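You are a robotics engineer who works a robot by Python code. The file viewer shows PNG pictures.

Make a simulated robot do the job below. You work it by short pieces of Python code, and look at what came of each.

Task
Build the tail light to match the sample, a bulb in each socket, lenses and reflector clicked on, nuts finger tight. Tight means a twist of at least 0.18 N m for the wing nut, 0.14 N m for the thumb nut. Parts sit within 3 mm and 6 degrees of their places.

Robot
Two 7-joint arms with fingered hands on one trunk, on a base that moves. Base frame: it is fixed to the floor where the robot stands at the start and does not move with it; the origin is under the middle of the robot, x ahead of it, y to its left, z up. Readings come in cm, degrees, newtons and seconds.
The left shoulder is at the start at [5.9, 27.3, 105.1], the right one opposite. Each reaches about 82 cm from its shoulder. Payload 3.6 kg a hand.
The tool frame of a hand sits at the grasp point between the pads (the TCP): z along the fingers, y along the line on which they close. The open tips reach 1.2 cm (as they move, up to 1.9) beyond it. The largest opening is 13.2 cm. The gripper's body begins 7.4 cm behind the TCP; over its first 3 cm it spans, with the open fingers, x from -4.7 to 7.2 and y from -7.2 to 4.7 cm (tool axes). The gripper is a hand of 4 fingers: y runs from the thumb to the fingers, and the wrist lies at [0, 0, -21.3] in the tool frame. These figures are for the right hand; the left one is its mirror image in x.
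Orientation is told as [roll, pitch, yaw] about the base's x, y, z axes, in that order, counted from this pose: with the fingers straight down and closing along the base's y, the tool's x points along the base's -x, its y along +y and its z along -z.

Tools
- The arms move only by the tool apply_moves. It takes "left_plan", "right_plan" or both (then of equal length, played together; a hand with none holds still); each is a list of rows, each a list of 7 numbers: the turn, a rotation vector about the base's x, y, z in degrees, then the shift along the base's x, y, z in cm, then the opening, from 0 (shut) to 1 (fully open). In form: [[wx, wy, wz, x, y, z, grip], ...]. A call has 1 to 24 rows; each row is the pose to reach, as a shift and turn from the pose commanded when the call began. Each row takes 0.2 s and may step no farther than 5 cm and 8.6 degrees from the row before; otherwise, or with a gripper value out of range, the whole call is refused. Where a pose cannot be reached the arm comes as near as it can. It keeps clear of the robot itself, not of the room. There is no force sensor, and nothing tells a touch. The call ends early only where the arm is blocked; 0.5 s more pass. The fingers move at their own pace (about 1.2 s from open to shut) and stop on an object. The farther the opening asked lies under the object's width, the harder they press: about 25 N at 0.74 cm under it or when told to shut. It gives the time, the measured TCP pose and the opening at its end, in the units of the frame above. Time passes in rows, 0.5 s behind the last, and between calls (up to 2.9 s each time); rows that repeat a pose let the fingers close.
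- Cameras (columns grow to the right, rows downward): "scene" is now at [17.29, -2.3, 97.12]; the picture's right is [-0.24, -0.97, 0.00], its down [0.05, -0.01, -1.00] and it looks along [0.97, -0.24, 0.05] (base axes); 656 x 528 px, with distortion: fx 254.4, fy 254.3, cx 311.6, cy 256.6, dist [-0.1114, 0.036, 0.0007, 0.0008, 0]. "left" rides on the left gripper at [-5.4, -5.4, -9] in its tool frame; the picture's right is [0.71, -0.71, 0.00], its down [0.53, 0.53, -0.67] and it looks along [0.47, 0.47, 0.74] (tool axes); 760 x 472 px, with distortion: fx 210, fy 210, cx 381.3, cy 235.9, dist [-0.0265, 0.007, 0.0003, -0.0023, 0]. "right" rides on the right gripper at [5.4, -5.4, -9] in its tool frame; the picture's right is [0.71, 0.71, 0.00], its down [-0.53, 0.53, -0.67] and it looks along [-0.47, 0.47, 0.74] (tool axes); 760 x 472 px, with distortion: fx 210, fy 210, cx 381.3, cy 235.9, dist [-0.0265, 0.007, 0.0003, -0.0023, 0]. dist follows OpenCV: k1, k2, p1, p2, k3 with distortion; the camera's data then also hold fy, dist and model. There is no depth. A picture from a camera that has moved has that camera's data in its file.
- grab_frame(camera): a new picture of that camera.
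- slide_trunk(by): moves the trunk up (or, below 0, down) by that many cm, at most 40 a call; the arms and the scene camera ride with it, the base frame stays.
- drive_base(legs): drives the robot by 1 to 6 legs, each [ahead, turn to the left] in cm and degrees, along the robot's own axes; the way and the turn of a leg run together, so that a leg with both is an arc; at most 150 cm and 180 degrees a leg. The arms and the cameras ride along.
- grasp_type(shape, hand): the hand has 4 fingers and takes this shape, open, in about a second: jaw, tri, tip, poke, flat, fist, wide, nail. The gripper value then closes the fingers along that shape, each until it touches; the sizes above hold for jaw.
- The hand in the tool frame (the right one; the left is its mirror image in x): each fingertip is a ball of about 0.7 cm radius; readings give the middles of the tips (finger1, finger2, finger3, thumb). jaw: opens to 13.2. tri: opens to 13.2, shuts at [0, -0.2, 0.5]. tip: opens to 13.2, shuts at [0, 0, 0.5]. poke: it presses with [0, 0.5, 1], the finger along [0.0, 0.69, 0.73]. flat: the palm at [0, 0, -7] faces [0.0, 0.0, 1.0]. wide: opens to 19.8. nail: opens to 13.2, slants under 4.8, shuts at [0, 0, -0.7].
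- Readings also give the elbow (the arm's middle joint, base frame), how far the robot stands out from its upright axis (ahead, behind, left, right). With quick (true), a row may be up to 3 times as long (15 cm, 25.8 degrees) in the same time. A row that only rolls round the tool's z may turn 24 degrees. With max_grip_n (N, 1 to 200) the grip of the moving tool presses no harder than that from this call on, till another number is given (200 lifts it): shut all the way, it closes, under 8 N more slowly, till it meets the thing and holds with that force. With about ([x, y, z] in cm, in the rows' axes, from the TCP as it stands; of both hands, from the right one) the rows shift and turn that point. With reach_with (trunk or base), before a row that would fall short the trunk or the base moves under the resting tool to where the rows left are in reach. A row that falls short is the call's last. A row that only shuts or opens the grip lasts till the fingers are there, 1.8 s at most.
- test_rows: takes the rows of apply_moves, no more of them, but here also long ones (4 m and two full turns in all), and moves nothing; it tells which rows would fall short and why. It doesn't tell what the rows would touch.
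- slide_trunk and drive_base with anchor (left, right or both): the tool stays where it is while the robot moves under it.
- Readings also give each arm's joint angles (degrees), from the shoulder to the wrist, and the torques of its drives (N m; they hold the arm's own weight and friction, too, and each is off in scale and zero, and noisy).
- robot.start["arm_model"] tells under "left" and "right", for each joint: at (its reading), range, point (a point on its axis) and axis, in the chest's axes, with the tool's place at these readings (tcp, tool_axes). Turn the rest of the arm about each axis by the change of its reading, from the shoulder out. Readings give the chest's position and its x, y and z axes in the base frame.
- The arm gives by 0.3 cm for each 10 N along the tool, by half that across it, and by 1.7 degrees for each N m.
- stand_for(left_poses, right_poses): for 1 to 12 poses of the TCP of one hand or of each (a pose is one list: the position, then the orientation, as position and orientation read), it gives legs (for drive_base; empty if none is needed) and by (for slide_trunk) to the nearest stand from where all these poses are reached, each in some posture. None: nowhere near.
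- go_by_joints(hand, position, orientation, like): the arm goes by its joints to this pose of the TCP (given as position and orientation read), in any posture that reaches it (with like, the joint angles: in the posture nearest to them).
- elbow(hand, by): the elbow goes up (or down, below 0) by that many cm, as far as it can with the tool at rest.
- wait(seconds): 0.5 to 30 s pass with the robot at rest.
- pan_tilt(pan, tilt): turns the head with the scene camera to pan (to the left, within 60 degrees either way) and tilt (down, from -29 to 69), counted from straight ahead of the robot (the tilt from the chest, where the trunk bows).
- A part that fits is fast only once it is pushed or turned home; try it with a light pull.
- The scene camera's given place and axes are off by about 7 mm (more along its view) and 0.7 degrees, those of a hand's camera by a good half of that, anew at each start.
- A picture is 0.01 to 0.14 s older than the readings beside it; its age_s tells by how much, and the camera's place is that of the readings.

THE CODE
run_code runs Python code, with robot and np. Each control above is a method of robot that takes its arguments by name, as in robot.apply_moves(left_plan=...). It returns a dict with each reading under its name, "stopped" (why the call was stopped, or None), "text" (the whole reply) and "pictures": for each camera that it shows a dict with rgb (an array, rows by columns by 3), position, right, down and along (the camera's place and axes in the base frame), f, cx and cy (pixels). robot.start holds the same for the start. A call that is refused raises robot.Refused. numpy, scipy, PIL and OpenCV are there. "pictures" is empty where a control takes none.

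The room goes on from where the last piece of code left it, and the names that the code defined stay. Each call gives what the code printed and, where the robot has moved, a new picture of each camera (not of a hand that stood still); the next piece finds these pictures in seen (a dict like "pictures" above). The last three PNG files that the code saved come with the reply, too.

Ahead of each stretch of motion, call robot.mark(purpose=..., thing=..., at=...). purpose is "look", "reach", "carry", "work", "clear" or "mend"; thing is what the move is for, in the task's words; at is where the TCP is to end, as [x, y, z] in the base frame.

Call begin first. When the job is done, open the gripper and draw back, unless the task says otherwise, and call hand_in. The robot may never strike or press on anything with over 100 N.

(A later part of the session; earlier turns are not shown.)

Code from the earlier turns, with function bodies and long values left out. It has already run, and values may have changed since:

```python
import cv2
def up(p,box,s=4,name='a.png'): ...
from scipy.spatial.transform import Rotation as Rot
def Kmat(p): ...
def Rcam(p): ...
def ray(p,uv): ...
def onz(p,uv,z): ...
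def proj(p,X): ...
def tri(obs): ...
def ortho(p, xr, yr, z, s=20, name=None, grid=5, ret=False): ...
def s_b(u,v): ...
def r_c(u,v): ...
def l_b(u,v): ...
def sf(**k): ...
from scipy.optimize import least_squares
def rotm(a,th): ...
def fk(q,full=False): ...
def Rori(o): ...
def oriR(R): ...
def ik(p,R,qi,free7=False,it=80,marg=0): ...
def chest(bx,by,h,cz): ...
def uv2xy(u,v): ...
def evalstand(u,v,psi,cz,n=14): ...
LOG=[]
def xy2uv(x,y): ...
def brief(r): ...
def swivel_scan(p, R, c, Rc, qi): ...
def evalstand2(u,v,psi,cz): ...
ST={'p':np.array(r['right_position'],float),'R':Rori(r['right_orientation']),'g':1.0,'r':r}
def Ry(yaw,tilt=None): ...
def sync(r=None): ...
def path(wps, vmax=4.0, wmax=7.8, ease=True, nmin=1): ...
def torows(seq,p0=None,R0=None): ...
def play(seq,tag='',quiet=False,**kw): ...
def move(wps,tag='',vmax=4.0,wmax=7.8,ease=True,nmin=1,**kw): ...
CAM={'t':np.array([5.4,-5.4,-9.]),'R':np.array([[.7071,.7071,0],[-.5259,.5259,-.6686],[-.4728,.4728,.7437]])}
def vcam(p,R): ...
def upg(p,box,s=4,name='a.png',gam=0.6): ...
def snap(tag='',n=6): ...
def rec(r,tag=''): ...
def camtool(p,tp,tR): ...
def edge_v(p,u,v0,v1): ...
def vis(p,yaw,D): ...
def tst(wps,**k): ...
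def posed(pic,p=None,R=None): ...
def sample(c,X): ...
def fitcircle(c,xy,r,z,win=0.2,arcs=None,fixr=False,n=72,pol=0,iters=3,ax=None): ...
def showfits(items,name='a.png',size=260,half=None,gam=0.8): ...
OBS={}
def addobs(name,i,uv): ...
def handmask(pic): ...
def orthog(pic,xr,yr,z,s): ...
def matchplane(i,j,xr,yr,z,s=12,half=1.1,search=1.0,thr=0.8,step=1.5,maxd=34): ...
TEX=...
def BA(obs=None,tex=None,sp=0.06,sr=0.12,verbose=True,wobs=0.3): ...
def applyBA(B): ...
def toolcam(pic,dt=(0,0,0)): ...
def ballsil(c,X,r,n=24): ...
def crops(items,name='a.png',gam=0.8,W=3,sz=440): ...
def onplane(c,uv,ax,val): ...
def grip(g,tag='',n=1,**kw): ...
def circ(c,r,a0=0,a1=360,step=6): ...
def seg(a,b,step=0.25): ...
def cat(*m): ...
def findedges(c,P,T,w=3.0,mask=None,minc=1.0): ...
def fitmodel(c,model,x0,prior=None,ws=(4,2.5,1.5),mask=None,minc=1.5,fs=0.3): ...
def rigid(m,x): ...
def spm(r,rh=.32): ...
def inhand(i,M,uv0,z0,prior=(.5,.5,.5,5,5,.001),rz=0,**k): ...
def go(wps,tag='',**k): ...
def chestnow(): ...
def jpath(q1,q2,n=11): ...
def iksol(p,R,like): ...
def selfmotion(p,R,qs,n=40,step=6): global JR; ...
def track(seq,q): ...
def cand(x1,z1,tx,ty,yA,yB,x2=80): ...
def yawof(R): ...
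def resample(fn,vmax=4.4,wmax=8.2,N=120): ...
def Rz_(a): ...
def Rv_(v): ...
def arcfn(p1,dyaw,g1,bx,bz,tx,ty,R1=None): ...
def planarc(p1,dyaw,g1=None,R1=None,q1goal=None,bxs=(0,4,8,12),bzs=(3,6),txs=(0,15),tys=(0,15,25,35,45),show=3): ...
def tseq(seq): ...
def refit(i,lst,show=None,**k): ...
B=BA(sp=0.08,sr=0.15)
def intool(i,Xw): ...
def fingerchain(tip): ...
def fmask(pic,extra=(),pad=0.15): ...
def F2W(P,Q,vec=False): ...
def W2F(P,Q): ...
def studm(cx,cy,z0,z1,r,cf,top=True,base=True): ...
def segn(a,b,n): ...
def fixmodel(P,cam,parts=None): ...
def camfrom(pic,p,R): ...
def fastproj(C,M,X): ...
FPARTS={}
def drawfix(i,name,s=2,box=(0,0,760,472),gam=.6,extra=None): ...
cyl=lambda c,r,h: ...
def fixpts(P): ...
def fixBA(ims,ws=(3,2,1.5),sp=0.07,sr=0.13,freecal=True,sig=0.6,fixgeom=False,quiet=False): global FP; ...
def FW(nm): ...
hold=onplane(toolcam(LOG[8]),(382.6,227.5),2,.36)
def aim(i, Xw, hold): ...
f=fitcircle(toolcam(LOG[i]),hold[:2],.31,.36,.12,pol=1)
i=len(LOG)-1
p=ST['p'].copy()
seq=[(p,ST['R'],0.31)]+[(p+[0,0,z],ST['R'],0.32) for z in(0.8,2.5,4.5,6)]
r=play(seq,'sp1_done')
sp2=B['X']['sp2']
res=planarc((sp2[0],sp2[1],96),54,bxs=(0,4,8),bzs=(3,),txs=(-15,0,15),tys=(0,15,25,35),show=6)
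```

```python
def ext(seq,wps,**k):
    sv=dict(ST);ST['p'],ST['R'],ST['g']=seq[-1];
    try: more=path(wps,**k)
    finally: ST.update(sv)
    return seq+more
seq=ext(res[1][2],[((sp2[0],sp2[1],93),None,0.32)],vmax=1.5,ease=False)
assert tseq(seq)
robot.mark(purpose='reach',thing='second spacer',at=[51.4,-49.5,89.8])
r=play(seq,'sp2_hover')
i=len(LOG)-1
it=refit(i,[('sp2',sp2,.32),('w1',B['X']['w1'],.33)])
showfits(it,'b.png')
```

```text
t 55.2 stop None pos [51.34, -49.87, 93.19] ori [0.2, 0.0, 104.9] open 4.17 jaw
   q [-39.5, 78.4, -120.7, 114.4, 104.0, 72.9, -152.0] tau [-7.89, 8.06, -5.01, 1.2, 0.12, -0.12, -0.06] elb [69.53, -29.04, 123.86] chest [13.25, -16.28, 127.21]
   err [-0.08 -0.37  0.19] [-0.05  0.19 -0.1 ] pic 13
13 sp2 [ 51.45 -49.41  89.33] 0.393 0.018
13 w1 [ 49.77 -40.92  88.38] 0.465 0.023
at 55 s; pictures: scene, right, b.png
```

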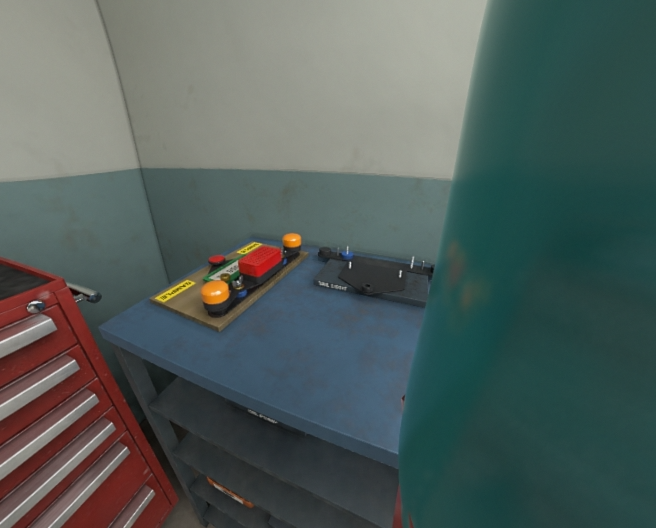

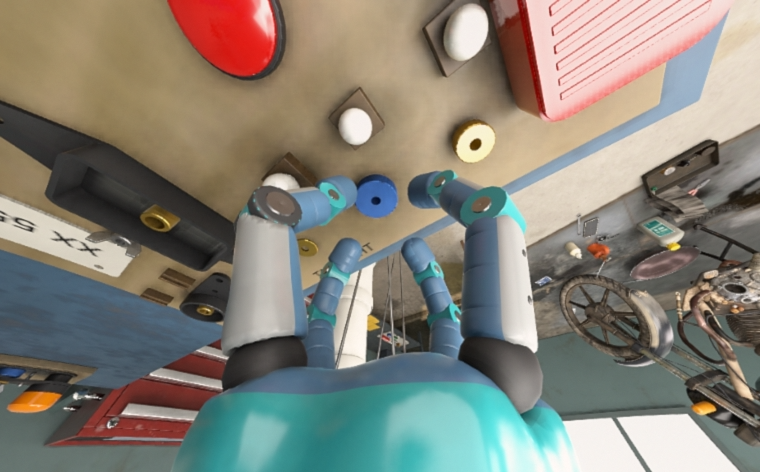

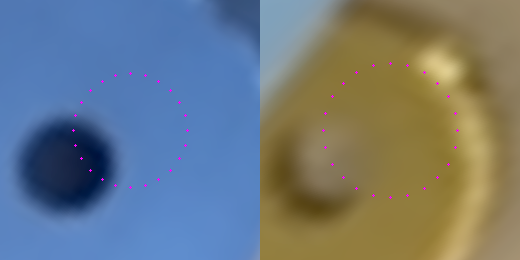

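```python
def findhole(c,xy,z,r,search=0.9,pol=1):
    s=40;h=search+r+.3;im=ortho(c,(xy[0]-h,xy[0]+h),(xy[1]-h,xy[1]+h),z,s,ret=True).astype(np.float32).mean(2)
    k=int((r+.22)*s);yy,xx=np.mgrid[-k:k+1,-k:k+1];T=(np.hypot(xx,yy)>r*s).astype(np.float32)*pol
    m=cv2.matchTemplate(im,cv2.GaussianBlur(T,(0,0),1.5),cv2.TM_CCOEFF_NORMED);a,b=np.unravel_index(m.argmax(),m.shape)
    return fitcircle(c,(xy[0]+h-(a+k)/s,xy[1]+h-(b+k)/s),r,z,.13,pol=pol)
def refit(i,lst,search=0.9):
    c=posed(LOG[i]);it=[]
    for nm,X,r0 in lst:
        f=findhole(c,X[:2],X[2],r0,search);it.append((c,f));addobs(nm,i,f['uv']);print(i,nm,f['c'],'d',f['c']-X,round(f['r'],3),round(f['mad'],3))
    return it
X=B['X']
it=refit(13,[('sp2',sp2,.32),('w1',X['w1'],.33),('sockH',X['sockH'],.58),('th2',(51.9,-56.2,89.58),.33)])
it+=refit(5,[('th2',(51.9,-56.2,89.58),.33)]);it+=refit(7,[('th2',(51.9,-56.2,89.58),.33)])
showfits(it,'b.png')
B=BA(sp=0.1,sr=0.15)
```

```text
13 sp2 [ 51.2  -48.97  89.33] d [-0.22  0.53  0.  ] 0.327 0.003
13 w1 [ 49.51 -40.44  88.38] d [-0.27  0.7   0.  ] 0.363 0.003
13 sockH [ 57.94 -34.21  89.9 ] d [-0.3   0.55  0.  ] 0.583 0.009
13 th2 [ 51.76 -55.88  89.58] d [-0.14  0.32  0.  ] 0.322 0.005
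5 th2 [ 51.97 -56.42  89.58] d [ 0.07 -0.22  0.  ] 0.302 0.011
7 th2 [ 51.99 -56.45  89.58] d [ 0.09 -0.25  0.  ] 0.294 0.009
cam t [ 5.52 -5.38 -8.74] +- [0.08 0.06 0.3 ] rot [ 0.25  0.16 -0.01] +- [0.14 0.13 0.14] table 87.72 cost 20.7 247
 pic 0 sample [-0.12 -0.04  0.08 -0.01 -0.    0.04] read [-0.03 -0.03  0.41]
 pic 1 fixA [ 0.07  0.09  0.01 -0.03 -0.11  0.07] read [0.04 0.05 0.13]
 pic 2 fixB [ 0.03  0.03  0.06  0.05 -0.03 -0.11] read [-0.16 -0.12  0.31]
 pic 3 partsA [ 0.05 -0.11 -0.02  0.09 -0.03 -0.01] read [-0.1  -0.09  0.1 ]
 pic 4 partsB [-0.03  0.03 -0.   -0.02 -0.04  0.06] read [-0.11 -0.15  0.23]
 pic 5 sp1_hover [ 0.01  0.04 -0.05 -0.01 -0.04  0.06] read [ 0.05 -0.06  0.28]
 pic 6 sp1_grip [-0.06  0.07  0.04  0.01  0.04  0.  ] read [-0.08 -0.11  0.28]
 pic 7 sp1_lift [ 0.02  0.03 -0.01 -0.05  0.    0.04] read [-0.01 -0.01  0.29]
 pic 8 sp1_over [ 0.   -0.09 -0.13 -0.02  0.01 -0.08] read [ 0.02 -0.24  0.07]
 pic 11 sp1_seat [ 0.08 -0.07 -0.09  0.    0.    0.  ] read [ 0.02 -0.11  0.22]
 pic 12 sp1_done [-0.09  0.04  0.03  0.01  0.01  0.  ] read [-0.06 -0.08  0.22]
 pic 13 sp2_hover [ 0.02 -0.06  0.06  0.    0.   -0.08] read [-0.08 -0.37  0.19]
  sp1 [ 59.61 -42.51  89.47] 4 max px 0.34
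  th1 [ 71.45 -29.51  89.68] 4 max px 0.13
  earF [ 66.15 -33.73  88.76] 5 max px 0.19
  sockH [ 58.21 -34.57  90.  ] 6 max px 0.08
  w2 [ 67.23 -57.66  88.61] 3 max px 0.15
  w1 [ 49.85 -40.82  88.6 ] 5 max px 0.12
  boss [66.55  6.93 90.84] 3 max px 0.12
  studL [79.31 16.38 92.82] 5 max px 0.17
  shL [74.01 13.58 91.37] 3 max px 0.09
  pinL [79.05 18.88 91.9 ] 3 max px 0.07
  sp2 [ 51.39 -49.19  89.41] 3 max px 0.05
  th2 [ 51.85 -56.1   89.57] 3 max px 0.10
at 55 s; pictures: b.png
```

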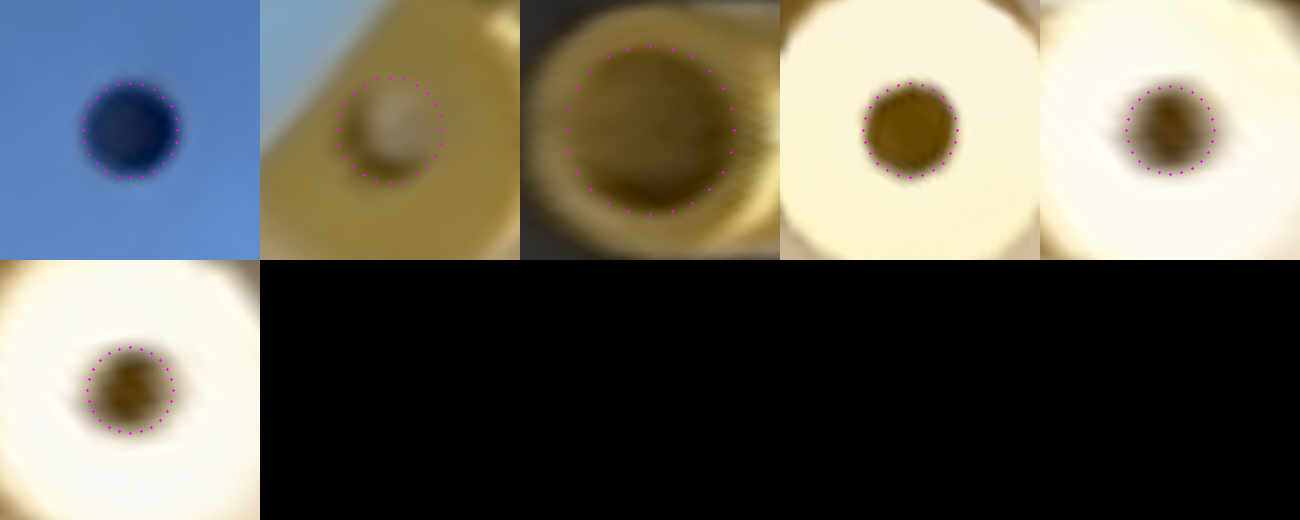

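```python
OFF=np.array([-.05,-.11,.22])
def setprior(pic):
    if 'cp0' in pic: return
    pic['cp0']=pic['cp'].copy()
    a=pic['tp']-OFF-pic['cp'];b=pic['position']-pic['tR']@np.array([5.42,-5.4,-9.15])-OFF-pic['cp']
    big=np.linalg.norm(a+b)/2>0.4
    pic['cp']=pic['cp']+((a+b)/2 if big else 0.35*a+0.25*b)
    e=Rot.from_matrix(pic['tR']@pic['cR'].T).as_rotvec(degrees=True)-[-.08,-.05,0]
    pic['cR0']=pic['cR'].copy();pic['cR']=Rv_(e*(1 if np.linalg.norm(e)>.35 else .5))@pic['cR']
for p_ in LOG: setprior(p_)
_snap=snap
def snap(tag='',n=6):
    pic=_snap(tag,n);setprior(pic);return pic
DISC=[{0:(438.8,181.6),1:(437.6,269.2),2:(325.4,269.2)},{0:(508.2,136.6),1:(463.2,293.5),2:(299.3,294.3),3:(251.8,135.6)}]
def BA(obs=None,tex=None,sp=0.065,sr=0.12,verbose=True,wobs=0.25):
    obs={k:o for k,o in (obs or OBS).items() if len(o)>1};tex=TEX if tex is None else tex
    ims=sorted({i for o in obs.values() for i in o}|{m[0] for m in tex}|{m[1] for m in tex});names=list(obs)
    X0=np.array([tri([(posed(LOG[i]),uv) for i,uv in obs[n].items()])[0] for n in names])
    nrm=lambda pic,uv:cv2.undistortPointsIter(np.array(uv,float).reshape(1,1,2),Kmat(pic),np.array(pic['dist']),None,None,(3,100,1e-10)).ravel()
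    oi=np.array([ims.index(i) for n in names for i in obs[n]]);op=np.array([k for k,n in enumerate(names) for i in obs[n]]);on=np.array([nrm(LOG[i],uv) for n in names for i,uv in obs[n].items()])
    ti=np.array([ims.index(m[0]) for m in tex],int);tj=np.array([ims.index(m[1]) for m in tex],int)
    ni=np.array([np.r_[nrm(LOG[m[0]],m[2]),1] for m in tex]).reshape(-1,3);nj=np.array([np.r_[nrm(LOG[m[1]],m[3]),1] for m in tex]).reshape(-1,3)
    CP=np.array([LOG[i]['cp'] for i in ims]);CR=np.array([LOG[i]['cR'] for i in ims]);N=len(ims);K=12
    def unpack(x):
        t=CAM['t']+x[:3];Rc=CAM['R']@Rv_(x[3:6]);d=x[K:K+6*N].reshape(N,6)
        P=CP+d[:,:3];R=Rot.from_rotvec(d[:,3:],degrees=True).as_matrix()@CR
        return t,Rc,P,R,d,x[K+6*N:].reshape(-1,3)
    def f(x):
        t,Rc,P,R,d,X=unpack(x);C=P+R@t;M=Rc@R.transpose(0,2,1)
        c=np.einsum('nij,nj->ni',M[oi],X[op]-C[oi]);e=(c[:,:2]/c[:,2:]-on)*210/wobs
        out=[e.ravel()]
        di=np.einsum('nji,nj->ni',M[ti],ni);dj=np.einsum('nji,nj->ni',M[tj],nj)
        A=C[ti]+di*((x[6]-C[ti,2])/di[:,2])[:,None];Bq=C[tj]+dj*((x[6]-C[tj,2])/dj[:,2])[:,None]
        out.append((A-Bq)[:,:2].ravel()/0.07);w=x[7];ee=[]
        for D,(a,z) in zip(DISC,(x[8:10],x[10:12])):
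            Q=np.array([(a,-w,z),(w,a,z),(-a,-w,z),(w,-a,z)]);uv=fastproj(t,Rc,Q)
            ee+=[(uv[k]-D[k])/0.6 for k in D]
        f.ee=np.array(ee)*.6;out+=ee
        out+=[x[:3]/[0.3,.3,.01],x[3:6]/0.35,(d[:,:3]/sp).ravel(),(d[:,3:]/sr).ravel()]
        return np.concatenate(out)
    x0=np.r_[np.zeros(6),87.7,.8,4.1,-1,6.8,-1.5,np.zeros(6*N),X0.ravel()]
    s=least_squares(f,x0,loss='soft_l1',f_scale=1.5);f(s.x)
    t,Rc,P,R,d,X=unpack(s.x);cov=np.linalg.pinv(s.jac.T@s.jac);sd=np.sqrt(np.diag(cov))
    print('cam t',t,'+-',sd[:3],'rot',s.x[3:6],'+-',sd[3:6],'table',round(s.x[6],2),'cost',round(s.cost,1),len(s.fun))
    if verbose:
        print(s.x[7:12],f.ee.ravel())
        for k,i in enumerate(ims): print(' pic',i,LOG[i]['tag'],d[k])
        e=s.fun[:2*len(op)].reshape(-1,2)*wobs
        for k,n in enumerate(names): print(' ',n,X[k],len(obs[n]),'max px %.2f'%np.abs(e[op==k]).max())
    return dict(t=t,R=Rc,P=dict(zip(ims,P)),Rs=dict(zip(ims,R)),X=dict(zip(names,X)),zt=s.x[6],x=s.x[:6],sd=sd[:6])
B=BA();applyBA(B);CALP=B['x'].copy();CALS=B['sd'].copy()
print(intool(13,B['X']['sp2']),intool(6,B['X']['sp1']),proj(toolcam(LOG[6]),[0,0,.4]))
```

```text
cam t [ 5.44 -5.44 -8.73] +- [0.04 0.03 0.01] rot [ 0.33  0.17 -0.06] +- [0.1  0.1  0.08] table 87.68 cost 20.5 260
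[ 0.69  4.16 -0.62  6.97 -1.1 ] [-0.09 -0.11 -0.47 -0.08 -0.31  0.25  0.26 -0.43 -0.24  0.11 -0.24 -0.12  0.25  0.43]
 pic 0 sample [-0.04 -0.    0.01  0.01 -0.    0.02]
 pic 1 fixA [-0.01  0.03  0.05 -0.02 -0.07  0.06]
 pic 2 fixB [ 0.03 -0.01  0.02  0.02 -0.02 -0.07]
 pic 3 partsA [ 0.06 -0.04  0.03  0.05 -0.05 -0.01]
 pic 4 partsB [-0.    0.05 -0.02  0.   -0.04  0.04]
 pic 5 sp1_hover [-0.01  0.03 -0.02  0.01 -0.03  0.04]
 pic 6 sp1_grip [-0.04  0.04  0.03  0.01  0.07  0.03]
 pic 7 sp1_lift [ 0.04 -0.   -0.04 -0.03 -0.02  0.02]
 pic 8 sp1_over [ 0.02 -0.01 -0.06 -0.01  0.01 -0.1 ]
 pic 11 sp1_seat [ 0.04 -0.06 -0.08  0.01  0.    0.  ]
 pic 12 sp1_done [-0.07  0.02  0.02  0.01  0.02  0.  ]
 pic 13 sp2_hover [-0.02 -0.04  0.05  0.   -0.   -0.04]
  sp1 [ 59.57 -42.62  89.45] 4 max px 0.40
  th1 [ 71.41 -29.62  89.67] 4 max px 0.11
  earF [ 66.1  -33.84  88.76] 5 max px 0.17
  sockH [ 58.16 -34.67  89.98] 6 max px 0.06
  w2 [ 67.19 -57.78  88.61] 3 max px 0.16
  w1 [ 49.82 -40.91  88.62] 5 max px 0.12
  boss [66.58  6.98 90.78] 3 max px 0.10
  studL [79.4  16.42 92.81] 5 max px 0.18
  shL [74.09 13.63 91.34] 3 max px 0.11
  pinL [79.14 18.92 91.89] 3 max px 0.08
  sp2 [ 51.35 -49.26  89.43] 3 max px 0.04
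  th2 [ 51.81 -56.15  89.61] 3 max px 0.10
[-0.44 -0.11  3.61] [ 0.22 -0.01  0.38] [381.15 227.85]
at 55 s; pictures: none, as the robot has not moved
```

```python
ZB=88.45
def cmdfor(i,Xw,tool=(0,0,0)):
    # commanded position that brings the tool point to Xw, using the offset seen in picture i
    return np.array(Xw)-LOG[i]['eR']@np.array(tool)+(LOG[i]['cp0']-LOG[i]['ep'])
pg=cmdfor(13,[*B['X']['sp2'][:2],ZB+1.35]);print(pg)
seq=path([(pg+[0,0,1.6],None,0.32),(pg,None,0.32)],vmax=1.2)
seq+=[(pg,ST['R'],0.0)]
r=play(seq,'sp2_grip',max_grip_n=10)
print(r['right_fingertips'])
r=move([(pg+[0,0,6.5],None,0)],'sp2_lift',vmax=2.5)
print(r['right_fingertips'])
crops([(LOG[-2],(381,230),60),(LOG[-1],(381,230),60)],'a.png',sz=600)
```

```text
[ 51.4  -49.05  89.76]
t 57.1 stop None pos [51.45, -49.13, 90.17] ori [-0.2, 0.2, 104.9] open 2.78 jaw
   q [-37.2, 76.1, -118.5, 113.0, 108.5, 70.2, -153.0] tau [-7.04, 6.42, -3.76, 1.52, -0.16, -0.42, -0.04] elb [69.29, -29.44, 122.24] chest [13.21, -16.24, 127.22]
   err [ 0.05 -0.08  0.41] [-0.14 -0.24 -0.1 ] pic 14
[[2.1, -0.09, 0.51], [-0.03, 2.1, 0.47], [-2.1, -0.03, 0.5], [0.06, -2.1, 0.59]]
t 58.3 stop None pos [51.36, -49.06, 96.42] ori [0.0, 0.1, 104.9] open 2.52 jaw
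   q [-41.8, 82.3, -121.6, 118.7, 100.7, 74.6, -153.3] tau [-8.45, 8.41, -5.37, 1.06, -0.03, 0.01, -0.04] elb [70.04, -28.4, 126.03] chest [13.24, -16.28, 127.21]
   err [-0.04 -0.01  0.16] [-0.1  -0.03 -0.1 ] pic 15
[[1.87, 0.01, 0.5], [-0.08, 1.9, 0.48], [-1.83, -0.05, 0.47], [0.02, -1.91, 0.48]]
at 58 s; pictures: scene, right, a.png
```

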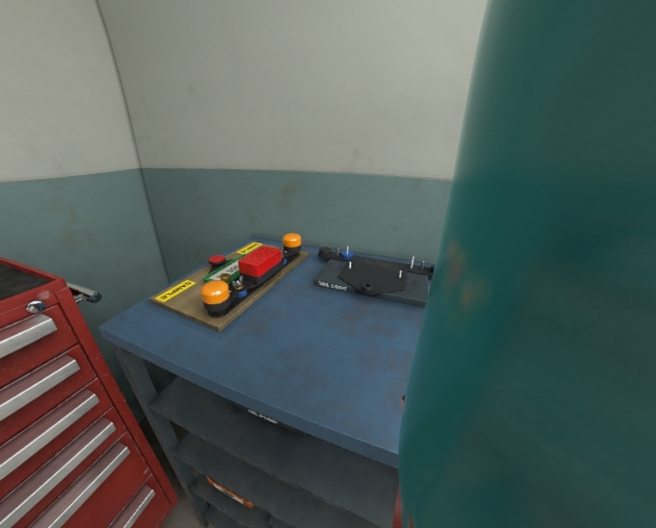

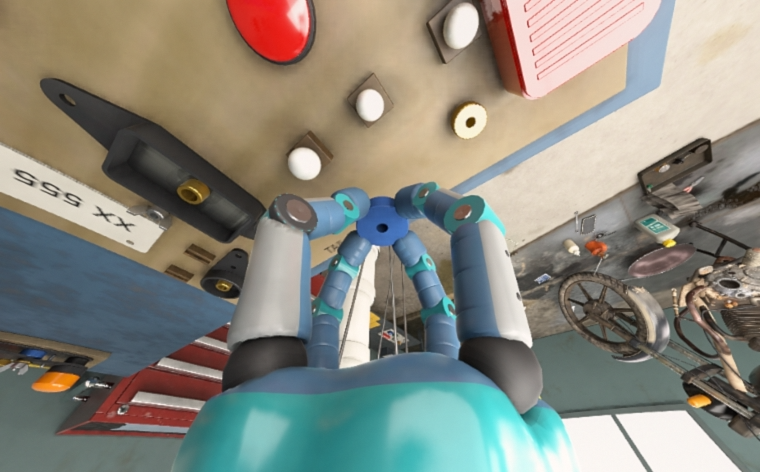

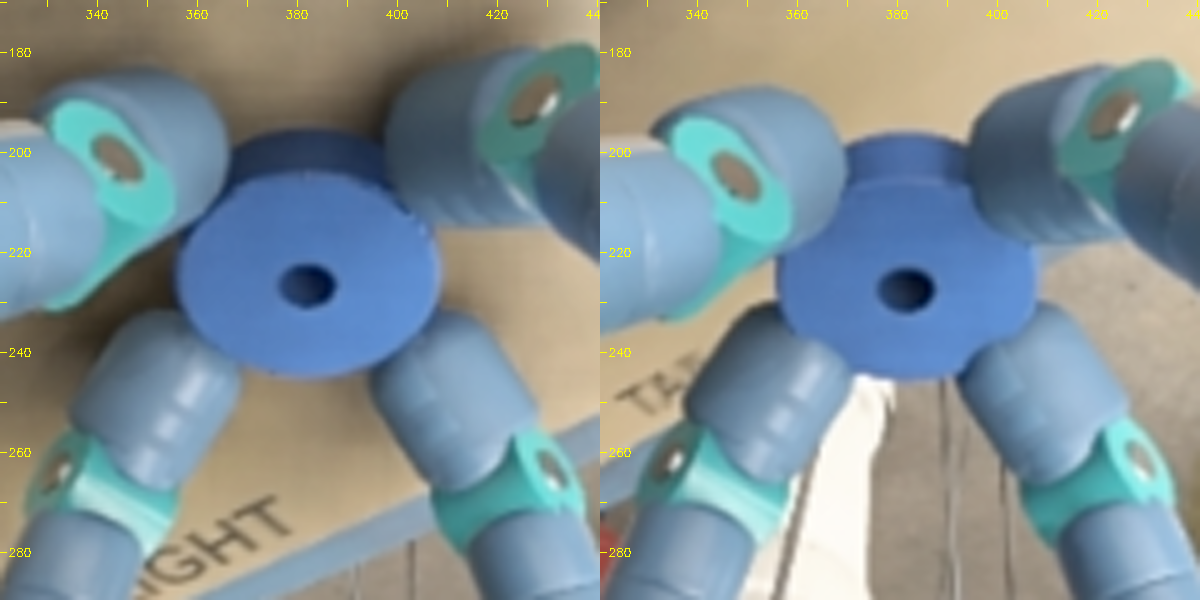

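```python
LOG[12]['mask']=fmask(LOG[12],[(cyl(FW('studL')-[0,0,3.1],1.7,1.1)-LOG[12]['ep'])@LOG[12]['eR']])
LOG[11]['mask']=fmask(LOG[11],[cyl((0,.1,.35),1.7,1.05)])
fixBA([1,2,8,9,11,12])
def wallv(seq):
    o=[]
    for p,R,g in seq:
        cpos=p+R@np.array([5.8,-5.8,-9.3]);w=p-21.3*R[:,2]
        o.append([xy2uv(*cpos[:2])[1]+2.2,xy2uv(*w[:2])[1]+6])
    return np.max(o,0)
sR=FW('studR');print(sR)
res=planarc((sR[0],sR[1],97.2),126,q1goal=10,bxs=(-3,0,4),bzs=(3,),txs=(0,15),tys=(0,15,25,35))
seq=res[0][2];print(wallv(seq));assert tseq(seq) and wallv(seq).max()<51
robot.mark(purpose='carry',thing='second spacer',at=[sR[0],sR[1],91.1])
r=play(seq,'sp2_over')
i=len(LOG)-1;LOG[i]['mask']=fmask(LOG[i],[cyl((0,.1,.35),1.6,1.05)])
fixBA([i],fixgeom=True,ws=(5,3,2,1.5));drawfix(i,'a.png',3,(60,0,460,290))
```

```text
{'x': 80.24, 'y': 8.48, 'z': 89.74, 'th': 6.25, 'bw': 2.01, 'pw': 7.32, 'px': 10.69, 'tx': 14.66, 'ty': 1.3, 'xb': 13.77, 'hb': 1.08, 'rb': 0.5, 'rbo': 1.05, 'yp': 14.0, 'hp': 1.3, 'rp': 1.59, 'ys': 8.01, 'hs': 3.08, 'xs': 5.6, 'yss': 5.82, 'hss': 1.59, 'yn': 10.5, 'hn': 2.18, 'by': 11.85, 'bf': 13.15, 'bt': 0.21, 'rs': 0.3, 'rn': 0.25}
cal [ 5.44 -5.44 -8.73] [0.04 0.03 0.01] [ 0.41  0.12 -0.06] [0.08 0.08 0.08]
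pt res [-0.17  0.52  0.01  0.25 -0.17  0.14 -0.09 -0.04 -0.14  0.1  -0.39  0.02 -0.06 -0.14  0.06  0.02  0.04 -0.03  0.01 -0.05 -0.14 -0.07  0.24 -0.21 -0.01 -0.12
 -0.03  0.15  0.25 -0.32  0.08  0.02  0.28 -0.11]
 pic 1 fixA [-0.02  0.02  0.04  0.05  0.01  0.07] sd [0.04 0.03 0.03] 175 mad 0.22
 pic 2 fixB [ 0.03  0.    0.02  0.03  0.12 -0.03] sd [0.04 0.06 0.04] 203 mad 0.22
 pic 8 sp1_over [ 0.02 -0.   -0.01 -0.01  0.   -0.07] sd [0.03 0.04 0.04] 107 mad 0.22
 pic 9 sp1_near [-0.    0.02 -0.05 -0.02  0.03 -0.05] sd [0.03 0.04 0.03] 105 mad 0.22
 pic 11 sp1_seat [ 0.04 -0.08 -0.01  0.02 -0.01  0.02] sd [0.03 0.04 0.04] 73 mad 0.22
 pic 12 sp1_done [-0.07  0.05  0.01 -0.03 -0.01  0.07] sd [0.03 0.04 0.03] 135 mad 0.22
[81.11  0.52 92.82]
24.3 (0, 3, 0, 35) 19 marg 20 sing 33 [-18. 122. -44.  98. -42.  33. -87.] elbow zmin 127
24.8 (4, 3, 0, 25) 18 marg 18 sing 30 [-30. 125. -37.  97. -32.  30. -93.] elbow zmin 127
25.0 (-3, 3, 0, 35) 19 marg 18 sing 32 [-23. 123. -41.  98. -38.  32. -89.] elbow zmin 127
[44.48 48.76]
t 62.7 stop None pos [81.05, 0.58, 97.17] ori [-0.1, 0.1, -129.0] open 2.53 jaw
   q [-23.0, 124.2, -41.5, 98.1, -36.3, 31.9, -90.4] tau [2.76, 11.23, 2.0, -2.02, -0.05, -0.16, 0.01] elb [69.14, -11.67, 142.1] chest [13.15, -16.24, 127.1]
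   err [-0.06  0.06 -0.03] [0.14 0.01 0.  ] pic 16
 pic 16 sp2_over [-0.03  0.04  0.05  0.05  0.04 -0.  ] sd [0.02 0.03 0.03] 105 mad 0.28
at 63 s; pictures: scene, right, a.png
```

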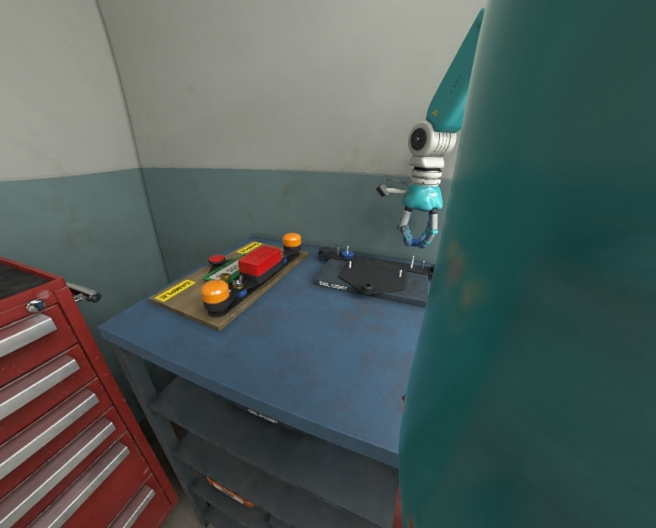

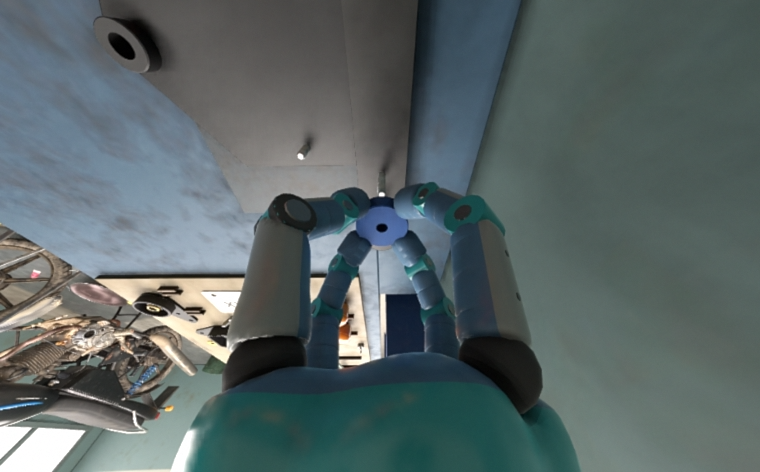

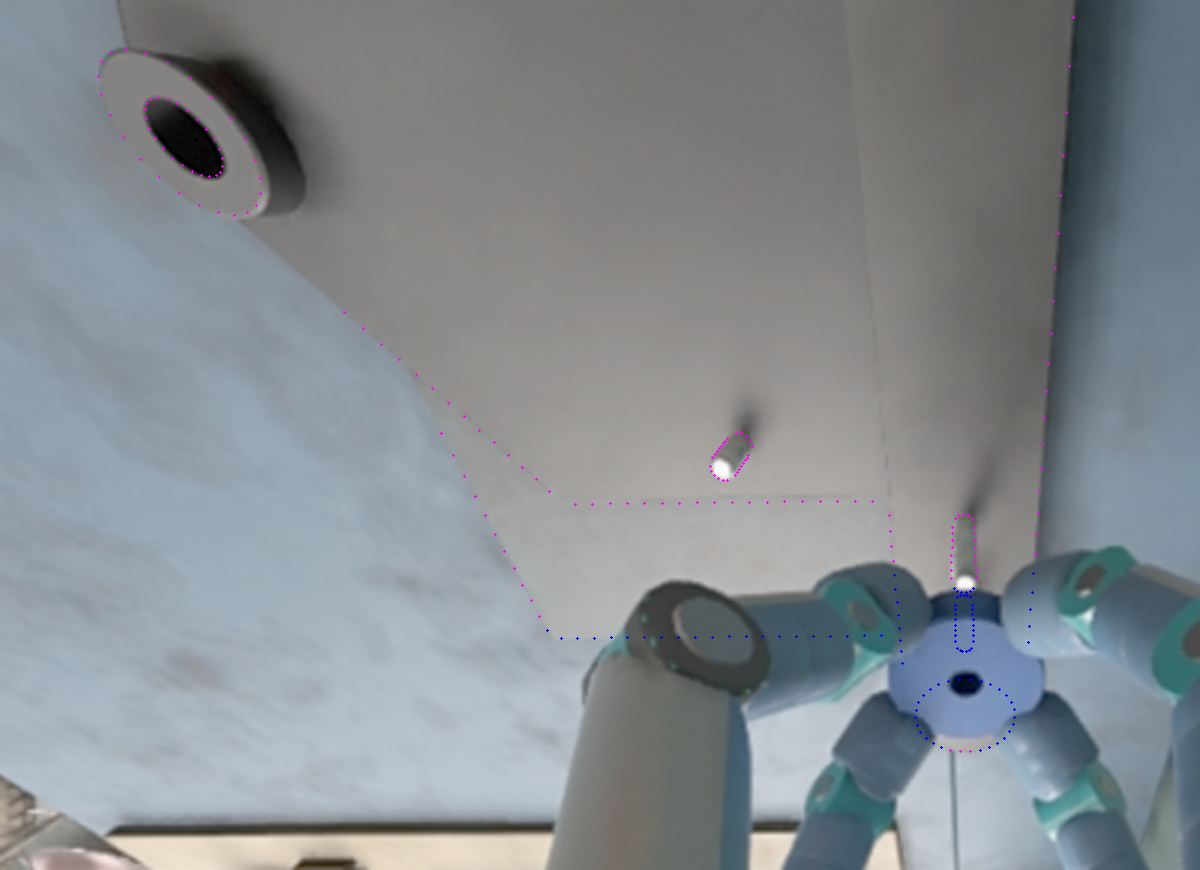

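```python
def blob(pic,uv,rad=5):
    im=pic['rgb'].astype(float).min(2);u,v=uv
    for _ in range(3):
        yy,xx=np.mgrid[int(v)-8:int(v)+10,int(u)-8:int(u)+10];P=im[yy,xx];m=np.hypot(xx-u,yy-v)<=rad
        lo=np.percentile(P[m],25);hi=P[m].max();w=np.clip((P-lo)/(hi-lo)-.35,0,.4)*m;u,v=(w*xx).sum()/w.sum(),(w*yy).sum()/w.sum()
    return np.array([u,v])
c=posed(LOG[16])
for nm in('studR','shR'):
    uv=blob(LOG[16],proj(c,FW(nm)));print(nm,uv,proj(c,FW(nm)));addobs(nm,16,uv)
refit(16,[('boss',FW('boss'),.52)],.3)
fixBA([1,2,8,9,11,12,16])
def holdhole(i,z,r=.31,xy=(0,0),pol=1):
    f=findhole(toolcam(LOG[i]),xy,z,r,.5,pol);print('hole',f['c'],f['uv'],round(f['r'],3));return f['c']
h=holdhole(16,.36)
d=aim(16,FW('studR'),h+[0,0,1.0])
crops([(LOG[16],(382,205),30,[OBS['studR'][16]]),(LOG[16],(302,152),12,[OBS['shR'][16]])],'a.png')
```

```text
studR [381.06 193.85] [380.79 193.94]
shR [300.06 156.21] [300.15 155.99]
16 boss [66.55  6.97 90.82] d [ 0.   -0.02  0.  ] 0.521 0.007
{'x': 80.25, 'y': 8.46, 'z': 89.69, 'th': 6.22, 'bw': 2.02, 'pw': 7.23, 'px': 10.77, 'tx': 14.69, 'ty': 1.32, 'xb': 13.77, 'hb': 1.11, 'rb': 0.51, 'rbo': 1.05, 'yp': 14.0, 'hp': 1.33, 'rp': 1.6, 'ys': 8.0, 'hs': 3.12, 'xs': 5.59, 'yss': 5.82, 'hss': 1.63, 'yn': 10.49, 'hn': 2.22, 'by': 11.84, 'bf': 13.14, 'bt': 0.17, 'rs': 0.3, 'rn': 0.25}
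cal [ 5.44 -5.44 -8.73] [0.03 0.03 0.01] [ 0.36  0.11 -0.06] [0.07 0.07 0.08]
pt res [-0.11  0.34  0.13  0.2  -0.14  0.05 -0.1   0.01 -0.18  0.18 -0.44  0.   -0.07 -0.03 -0.01  0.01  0.02  0.09 -0.02 -0.06 -0.2  -0.13  0.27 -0.34  0.05 -0.15
 -0.06  0.09  0.22 -0.27  0.09 -0.03  0.28 -0.11 -0.24  0.19  0.1  -0.01 -0.13 -0.2 ]
 pic 1 fixA [-0.01  0.03  0.04 -0.02  0.    0.11] sd [0.03 0.03 0.03] 175 mad 0.24
 pic 2 fixB [ 0.03  0.01  0.02  0.01  0.11 -0.06] sd [0.04 0.06 0.03] 200 mad 0.24
 pic 8 sp1_over [ 0.03 -0.01 -0.02  0.05  0.01 -0.08] sd [0.03 0.04 0.03] 115 mad 0.24
 pic 9 sp1_near [-0.01  0.03 -0.05  0.    0.02 -0.01] sd [0.03 0.04 0.03] 105 mad 0.24
 pic 11 sp1_seat [ 0.05 -0.1  -0.01  0.03 -0.04  0.02] sd [0.03 0.04 0.04] 74 mad 0.24
 pic 12 sp1_done [-0.07  0.04 -0.   -0.02 -0.01  0.07] sd [0.03 0.04 0.03] 137 mad 0.24
 pic 16 sp2_over [-0.01  0.01  0.03  0.07 -0.03 -0.04] sd [0.05 0.05 0.04] 109 mad 0.24
hole [ 0.06 -0.03  0.36] [381.49 227.55] 0.317
aim [-0.01 -0.19 -2.93]
at 63 s; pictures: a.png
```

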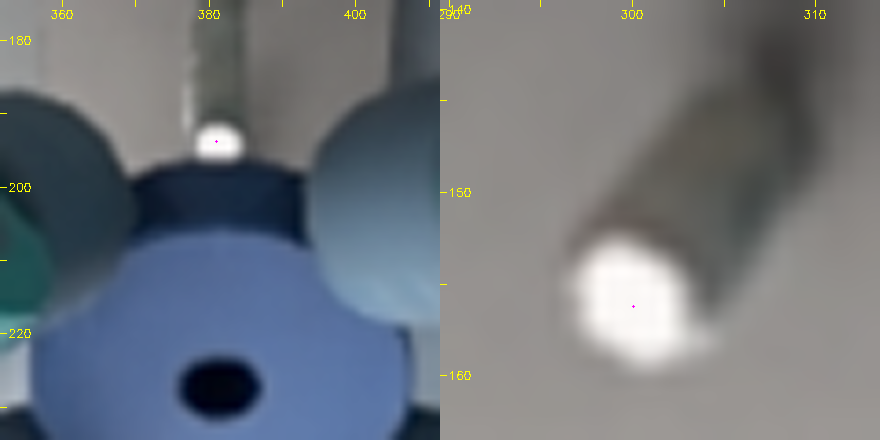

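```python
def loc(i=None,extra=(),parts=None,ws=(3,2,1.5),wextra=()):
    i=len(LOG)-1 if i is None else i
    ex=list(extra)+[(np.array(W)-LOG[i]['cp'])@LOG[i]['cR'] for W in wextra]
    LOG[i]['mask']=fmask(LOG[i],ex)
    if parts is not None: FPARTS[i]=parts
    fixBA([i],fixgeom=True,ws=ws);return i
h=holdhole(16,.4);d=aim(16,FW('studR'),h+[0,0,1.0])
r=move([(ST['p']+[d[0],d[1],d[2]+.35],None,0)],'sp2_near',vmax=1.0)
i=loc(extra=[cyl((0,0,.35),1.6,1.05)]);h=holdhole(i,.4);d=aim(i,FW('studR'),h+[0,0,1.0])
assert np.hypot(*d[:2])<.15
r=move([(ST['p']+[d[0]*.7,d[1]*.7,-0.15],None,0),(ST['p']+[d[0]*.7,d[1]*.7,-1.05],None,0)],'sp2_in',vmax=0.3,ease=False)
i=loc(extra=[cyl((0,0,.35),1.6,1.05)]);h=holdhole(i,.4);d=aim(i,FW('studR'),h+[0,0,1.0])
crops([(LOG[i-1],(382,220),45),(LOG[i],(382,220),45)],'a.png',sz=600)
```

```text
hole [ 0.04 -0.    0.4 ] [381.49 227.55] 0.319
aim [-0.01 -0.15 -2.89]
t 63.8 stop None pos [81.14, 0.31, 94.76] ori [-0.1, 0.0, -129.0] open 2.53 jaw
   q [-27.0, 119.7, -36.6, 96.5, -42.8, 31.2, -85.8] tau [2.75, 11.38, 1.96, -2.25, 0.0, -0.03, -0.05] elb [69.95, -12.43, 139.95] chest [13.15, -16.22, 127.1]
   err [ 0.05 -0.06  0.1 ] [0.06 0.08 0.  ] pic 17
 pic 17 sp2_near [-0.02  0.02  0.04 -0.02  0.07 -0.04] sd [0.01 0.02 0.02] 106 mad 0.24
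hole [ 0.04 -0.    0.4 ] [381.48 227.55] 0.319
aim [ 0.01  0.06 -0.45]
t 65.1 stop None pos [81.06, 0.39, 93.74] ori [-0.1, 0.1, -129.0] open 2.59 jaw
   q [-28.6, 117.4, -34.1, 95.8, -46.8, 31.3, -83.0] tau [1.67, 10.38, 1.65, -1.34, -0.03, 0.46, 0.01] elb [70.44, -12.88, 139.03] chest [13.14, -16.21, 127.1]
   err [-0.04 -0.02  0.13] [0.14 0.01 0.  ] pic 18
 pic 18 sp2_in [-0.02 -0.03  0.01 -0.01  0.08  0.  ] sd [0.01 0.02 0.02] 99 mad 0.25
hole [ 0.04 -0.01  0.4 ] [381.49 227.42] 0.322
aim [-0.    0.06  0.63]
at 65 s; pictures: scene, right, a.png
```

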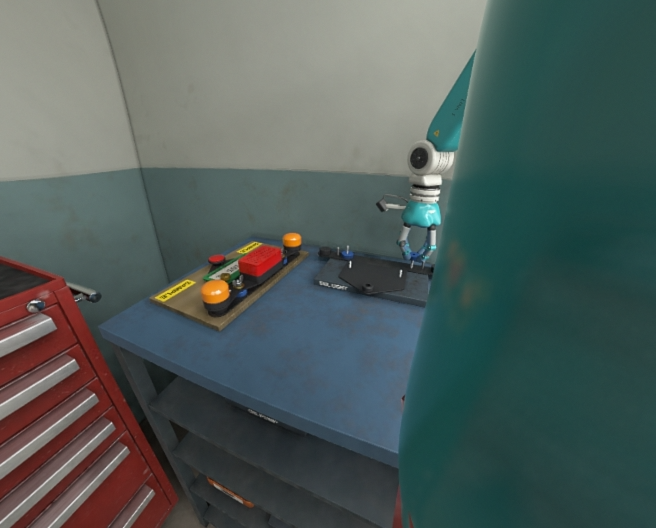

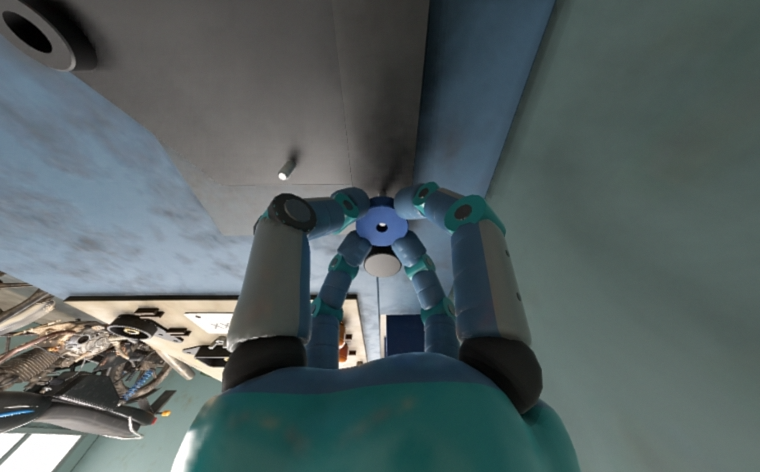

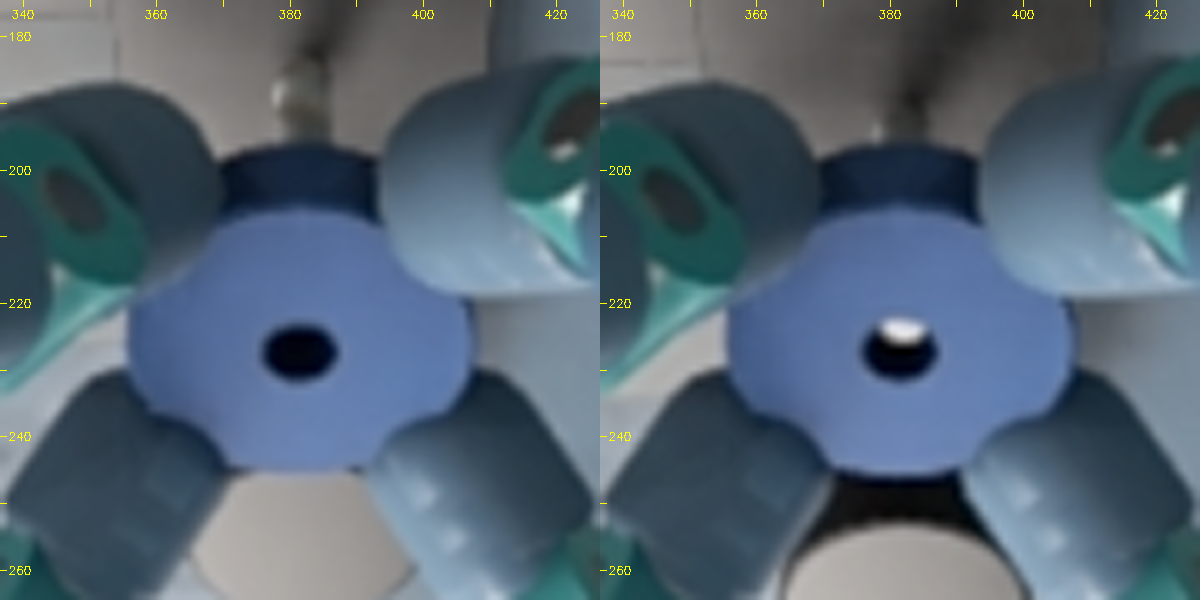

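```python
p=ST['p'].copy()
r=move([(p+[0,0.04,-2.42],None,0)],'sp2_seat',vmax=0.8)
robot.mark(purpose='clear',thing='second spacer',at=[81.1,0.5,97])
def release(g,dz=6,tag='',g2=None):
    p=ST['p'].copy();R=ST['R'].copy();g2=g if g2 is None else g2
    zs=[0.7,2.2]+list(np.linspace(2.2,dz,max(2,int(np.ceil((dz-2.2)/2.5))+1))[1:])
    return play([(p,R,g)]+[(p+[0,0,z],R,g+(g2-g)*max(0,(z-2.2)/(dz-2.2))) for z in zs],tag)
r=release(0.31,6,'sp2_done')
crops([(LOG[-2],(382,220),45),(LOG[-1],(382,180),45)],'a.png',sz=600)
ortho(posed(LOG[7]),(46,72),(-44,-26),ZB+2.0,45,'b.png',grid=1)
ortho(posed(LOG[15]),(46,72),(-44,-26),ZB+2.0,45,'c.png',grid=1)
```

```text
t 66.3 stop None pos [80.95, 0.42, 91.4] ori [-0.1, 0.1, -129.1] open 2.59 jaw
   q [-29.3, 110.6, -29.4, 93.7, -58.3, 33.9, -75.7] tau [2.09, 10.66, 1.92, -0.61, 0.15, 0.35, 0.0] elb [71.46, -14.34, 136.01] chest [13.17, -16.23, 127.1]
   err [-0.15 -0.03  0.21] [ 0.14  0.01 -0.1 ] pic 19
t 68.6 stop None pos [81.13, 0.5, 97.5] ori [-0.1, 0.1, -129.1] open 4.17 jaw
   q [-22.6, 124.6, -42.3, 98.3, -35.4, 31.7, -91.1] tau [3.02, 11.11, 2.0, -2.52, -0.06, 0.02, -0.03] elb [69.0, -11.6, 142.31] chest [13.15, -16.23, 127.1]
   err [0.03 0.05 0.31] [ 0.14  0.01 -0.1 ] pic 20
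at 69 s; pictures: scene, right, a.png, b.png, c.png
```

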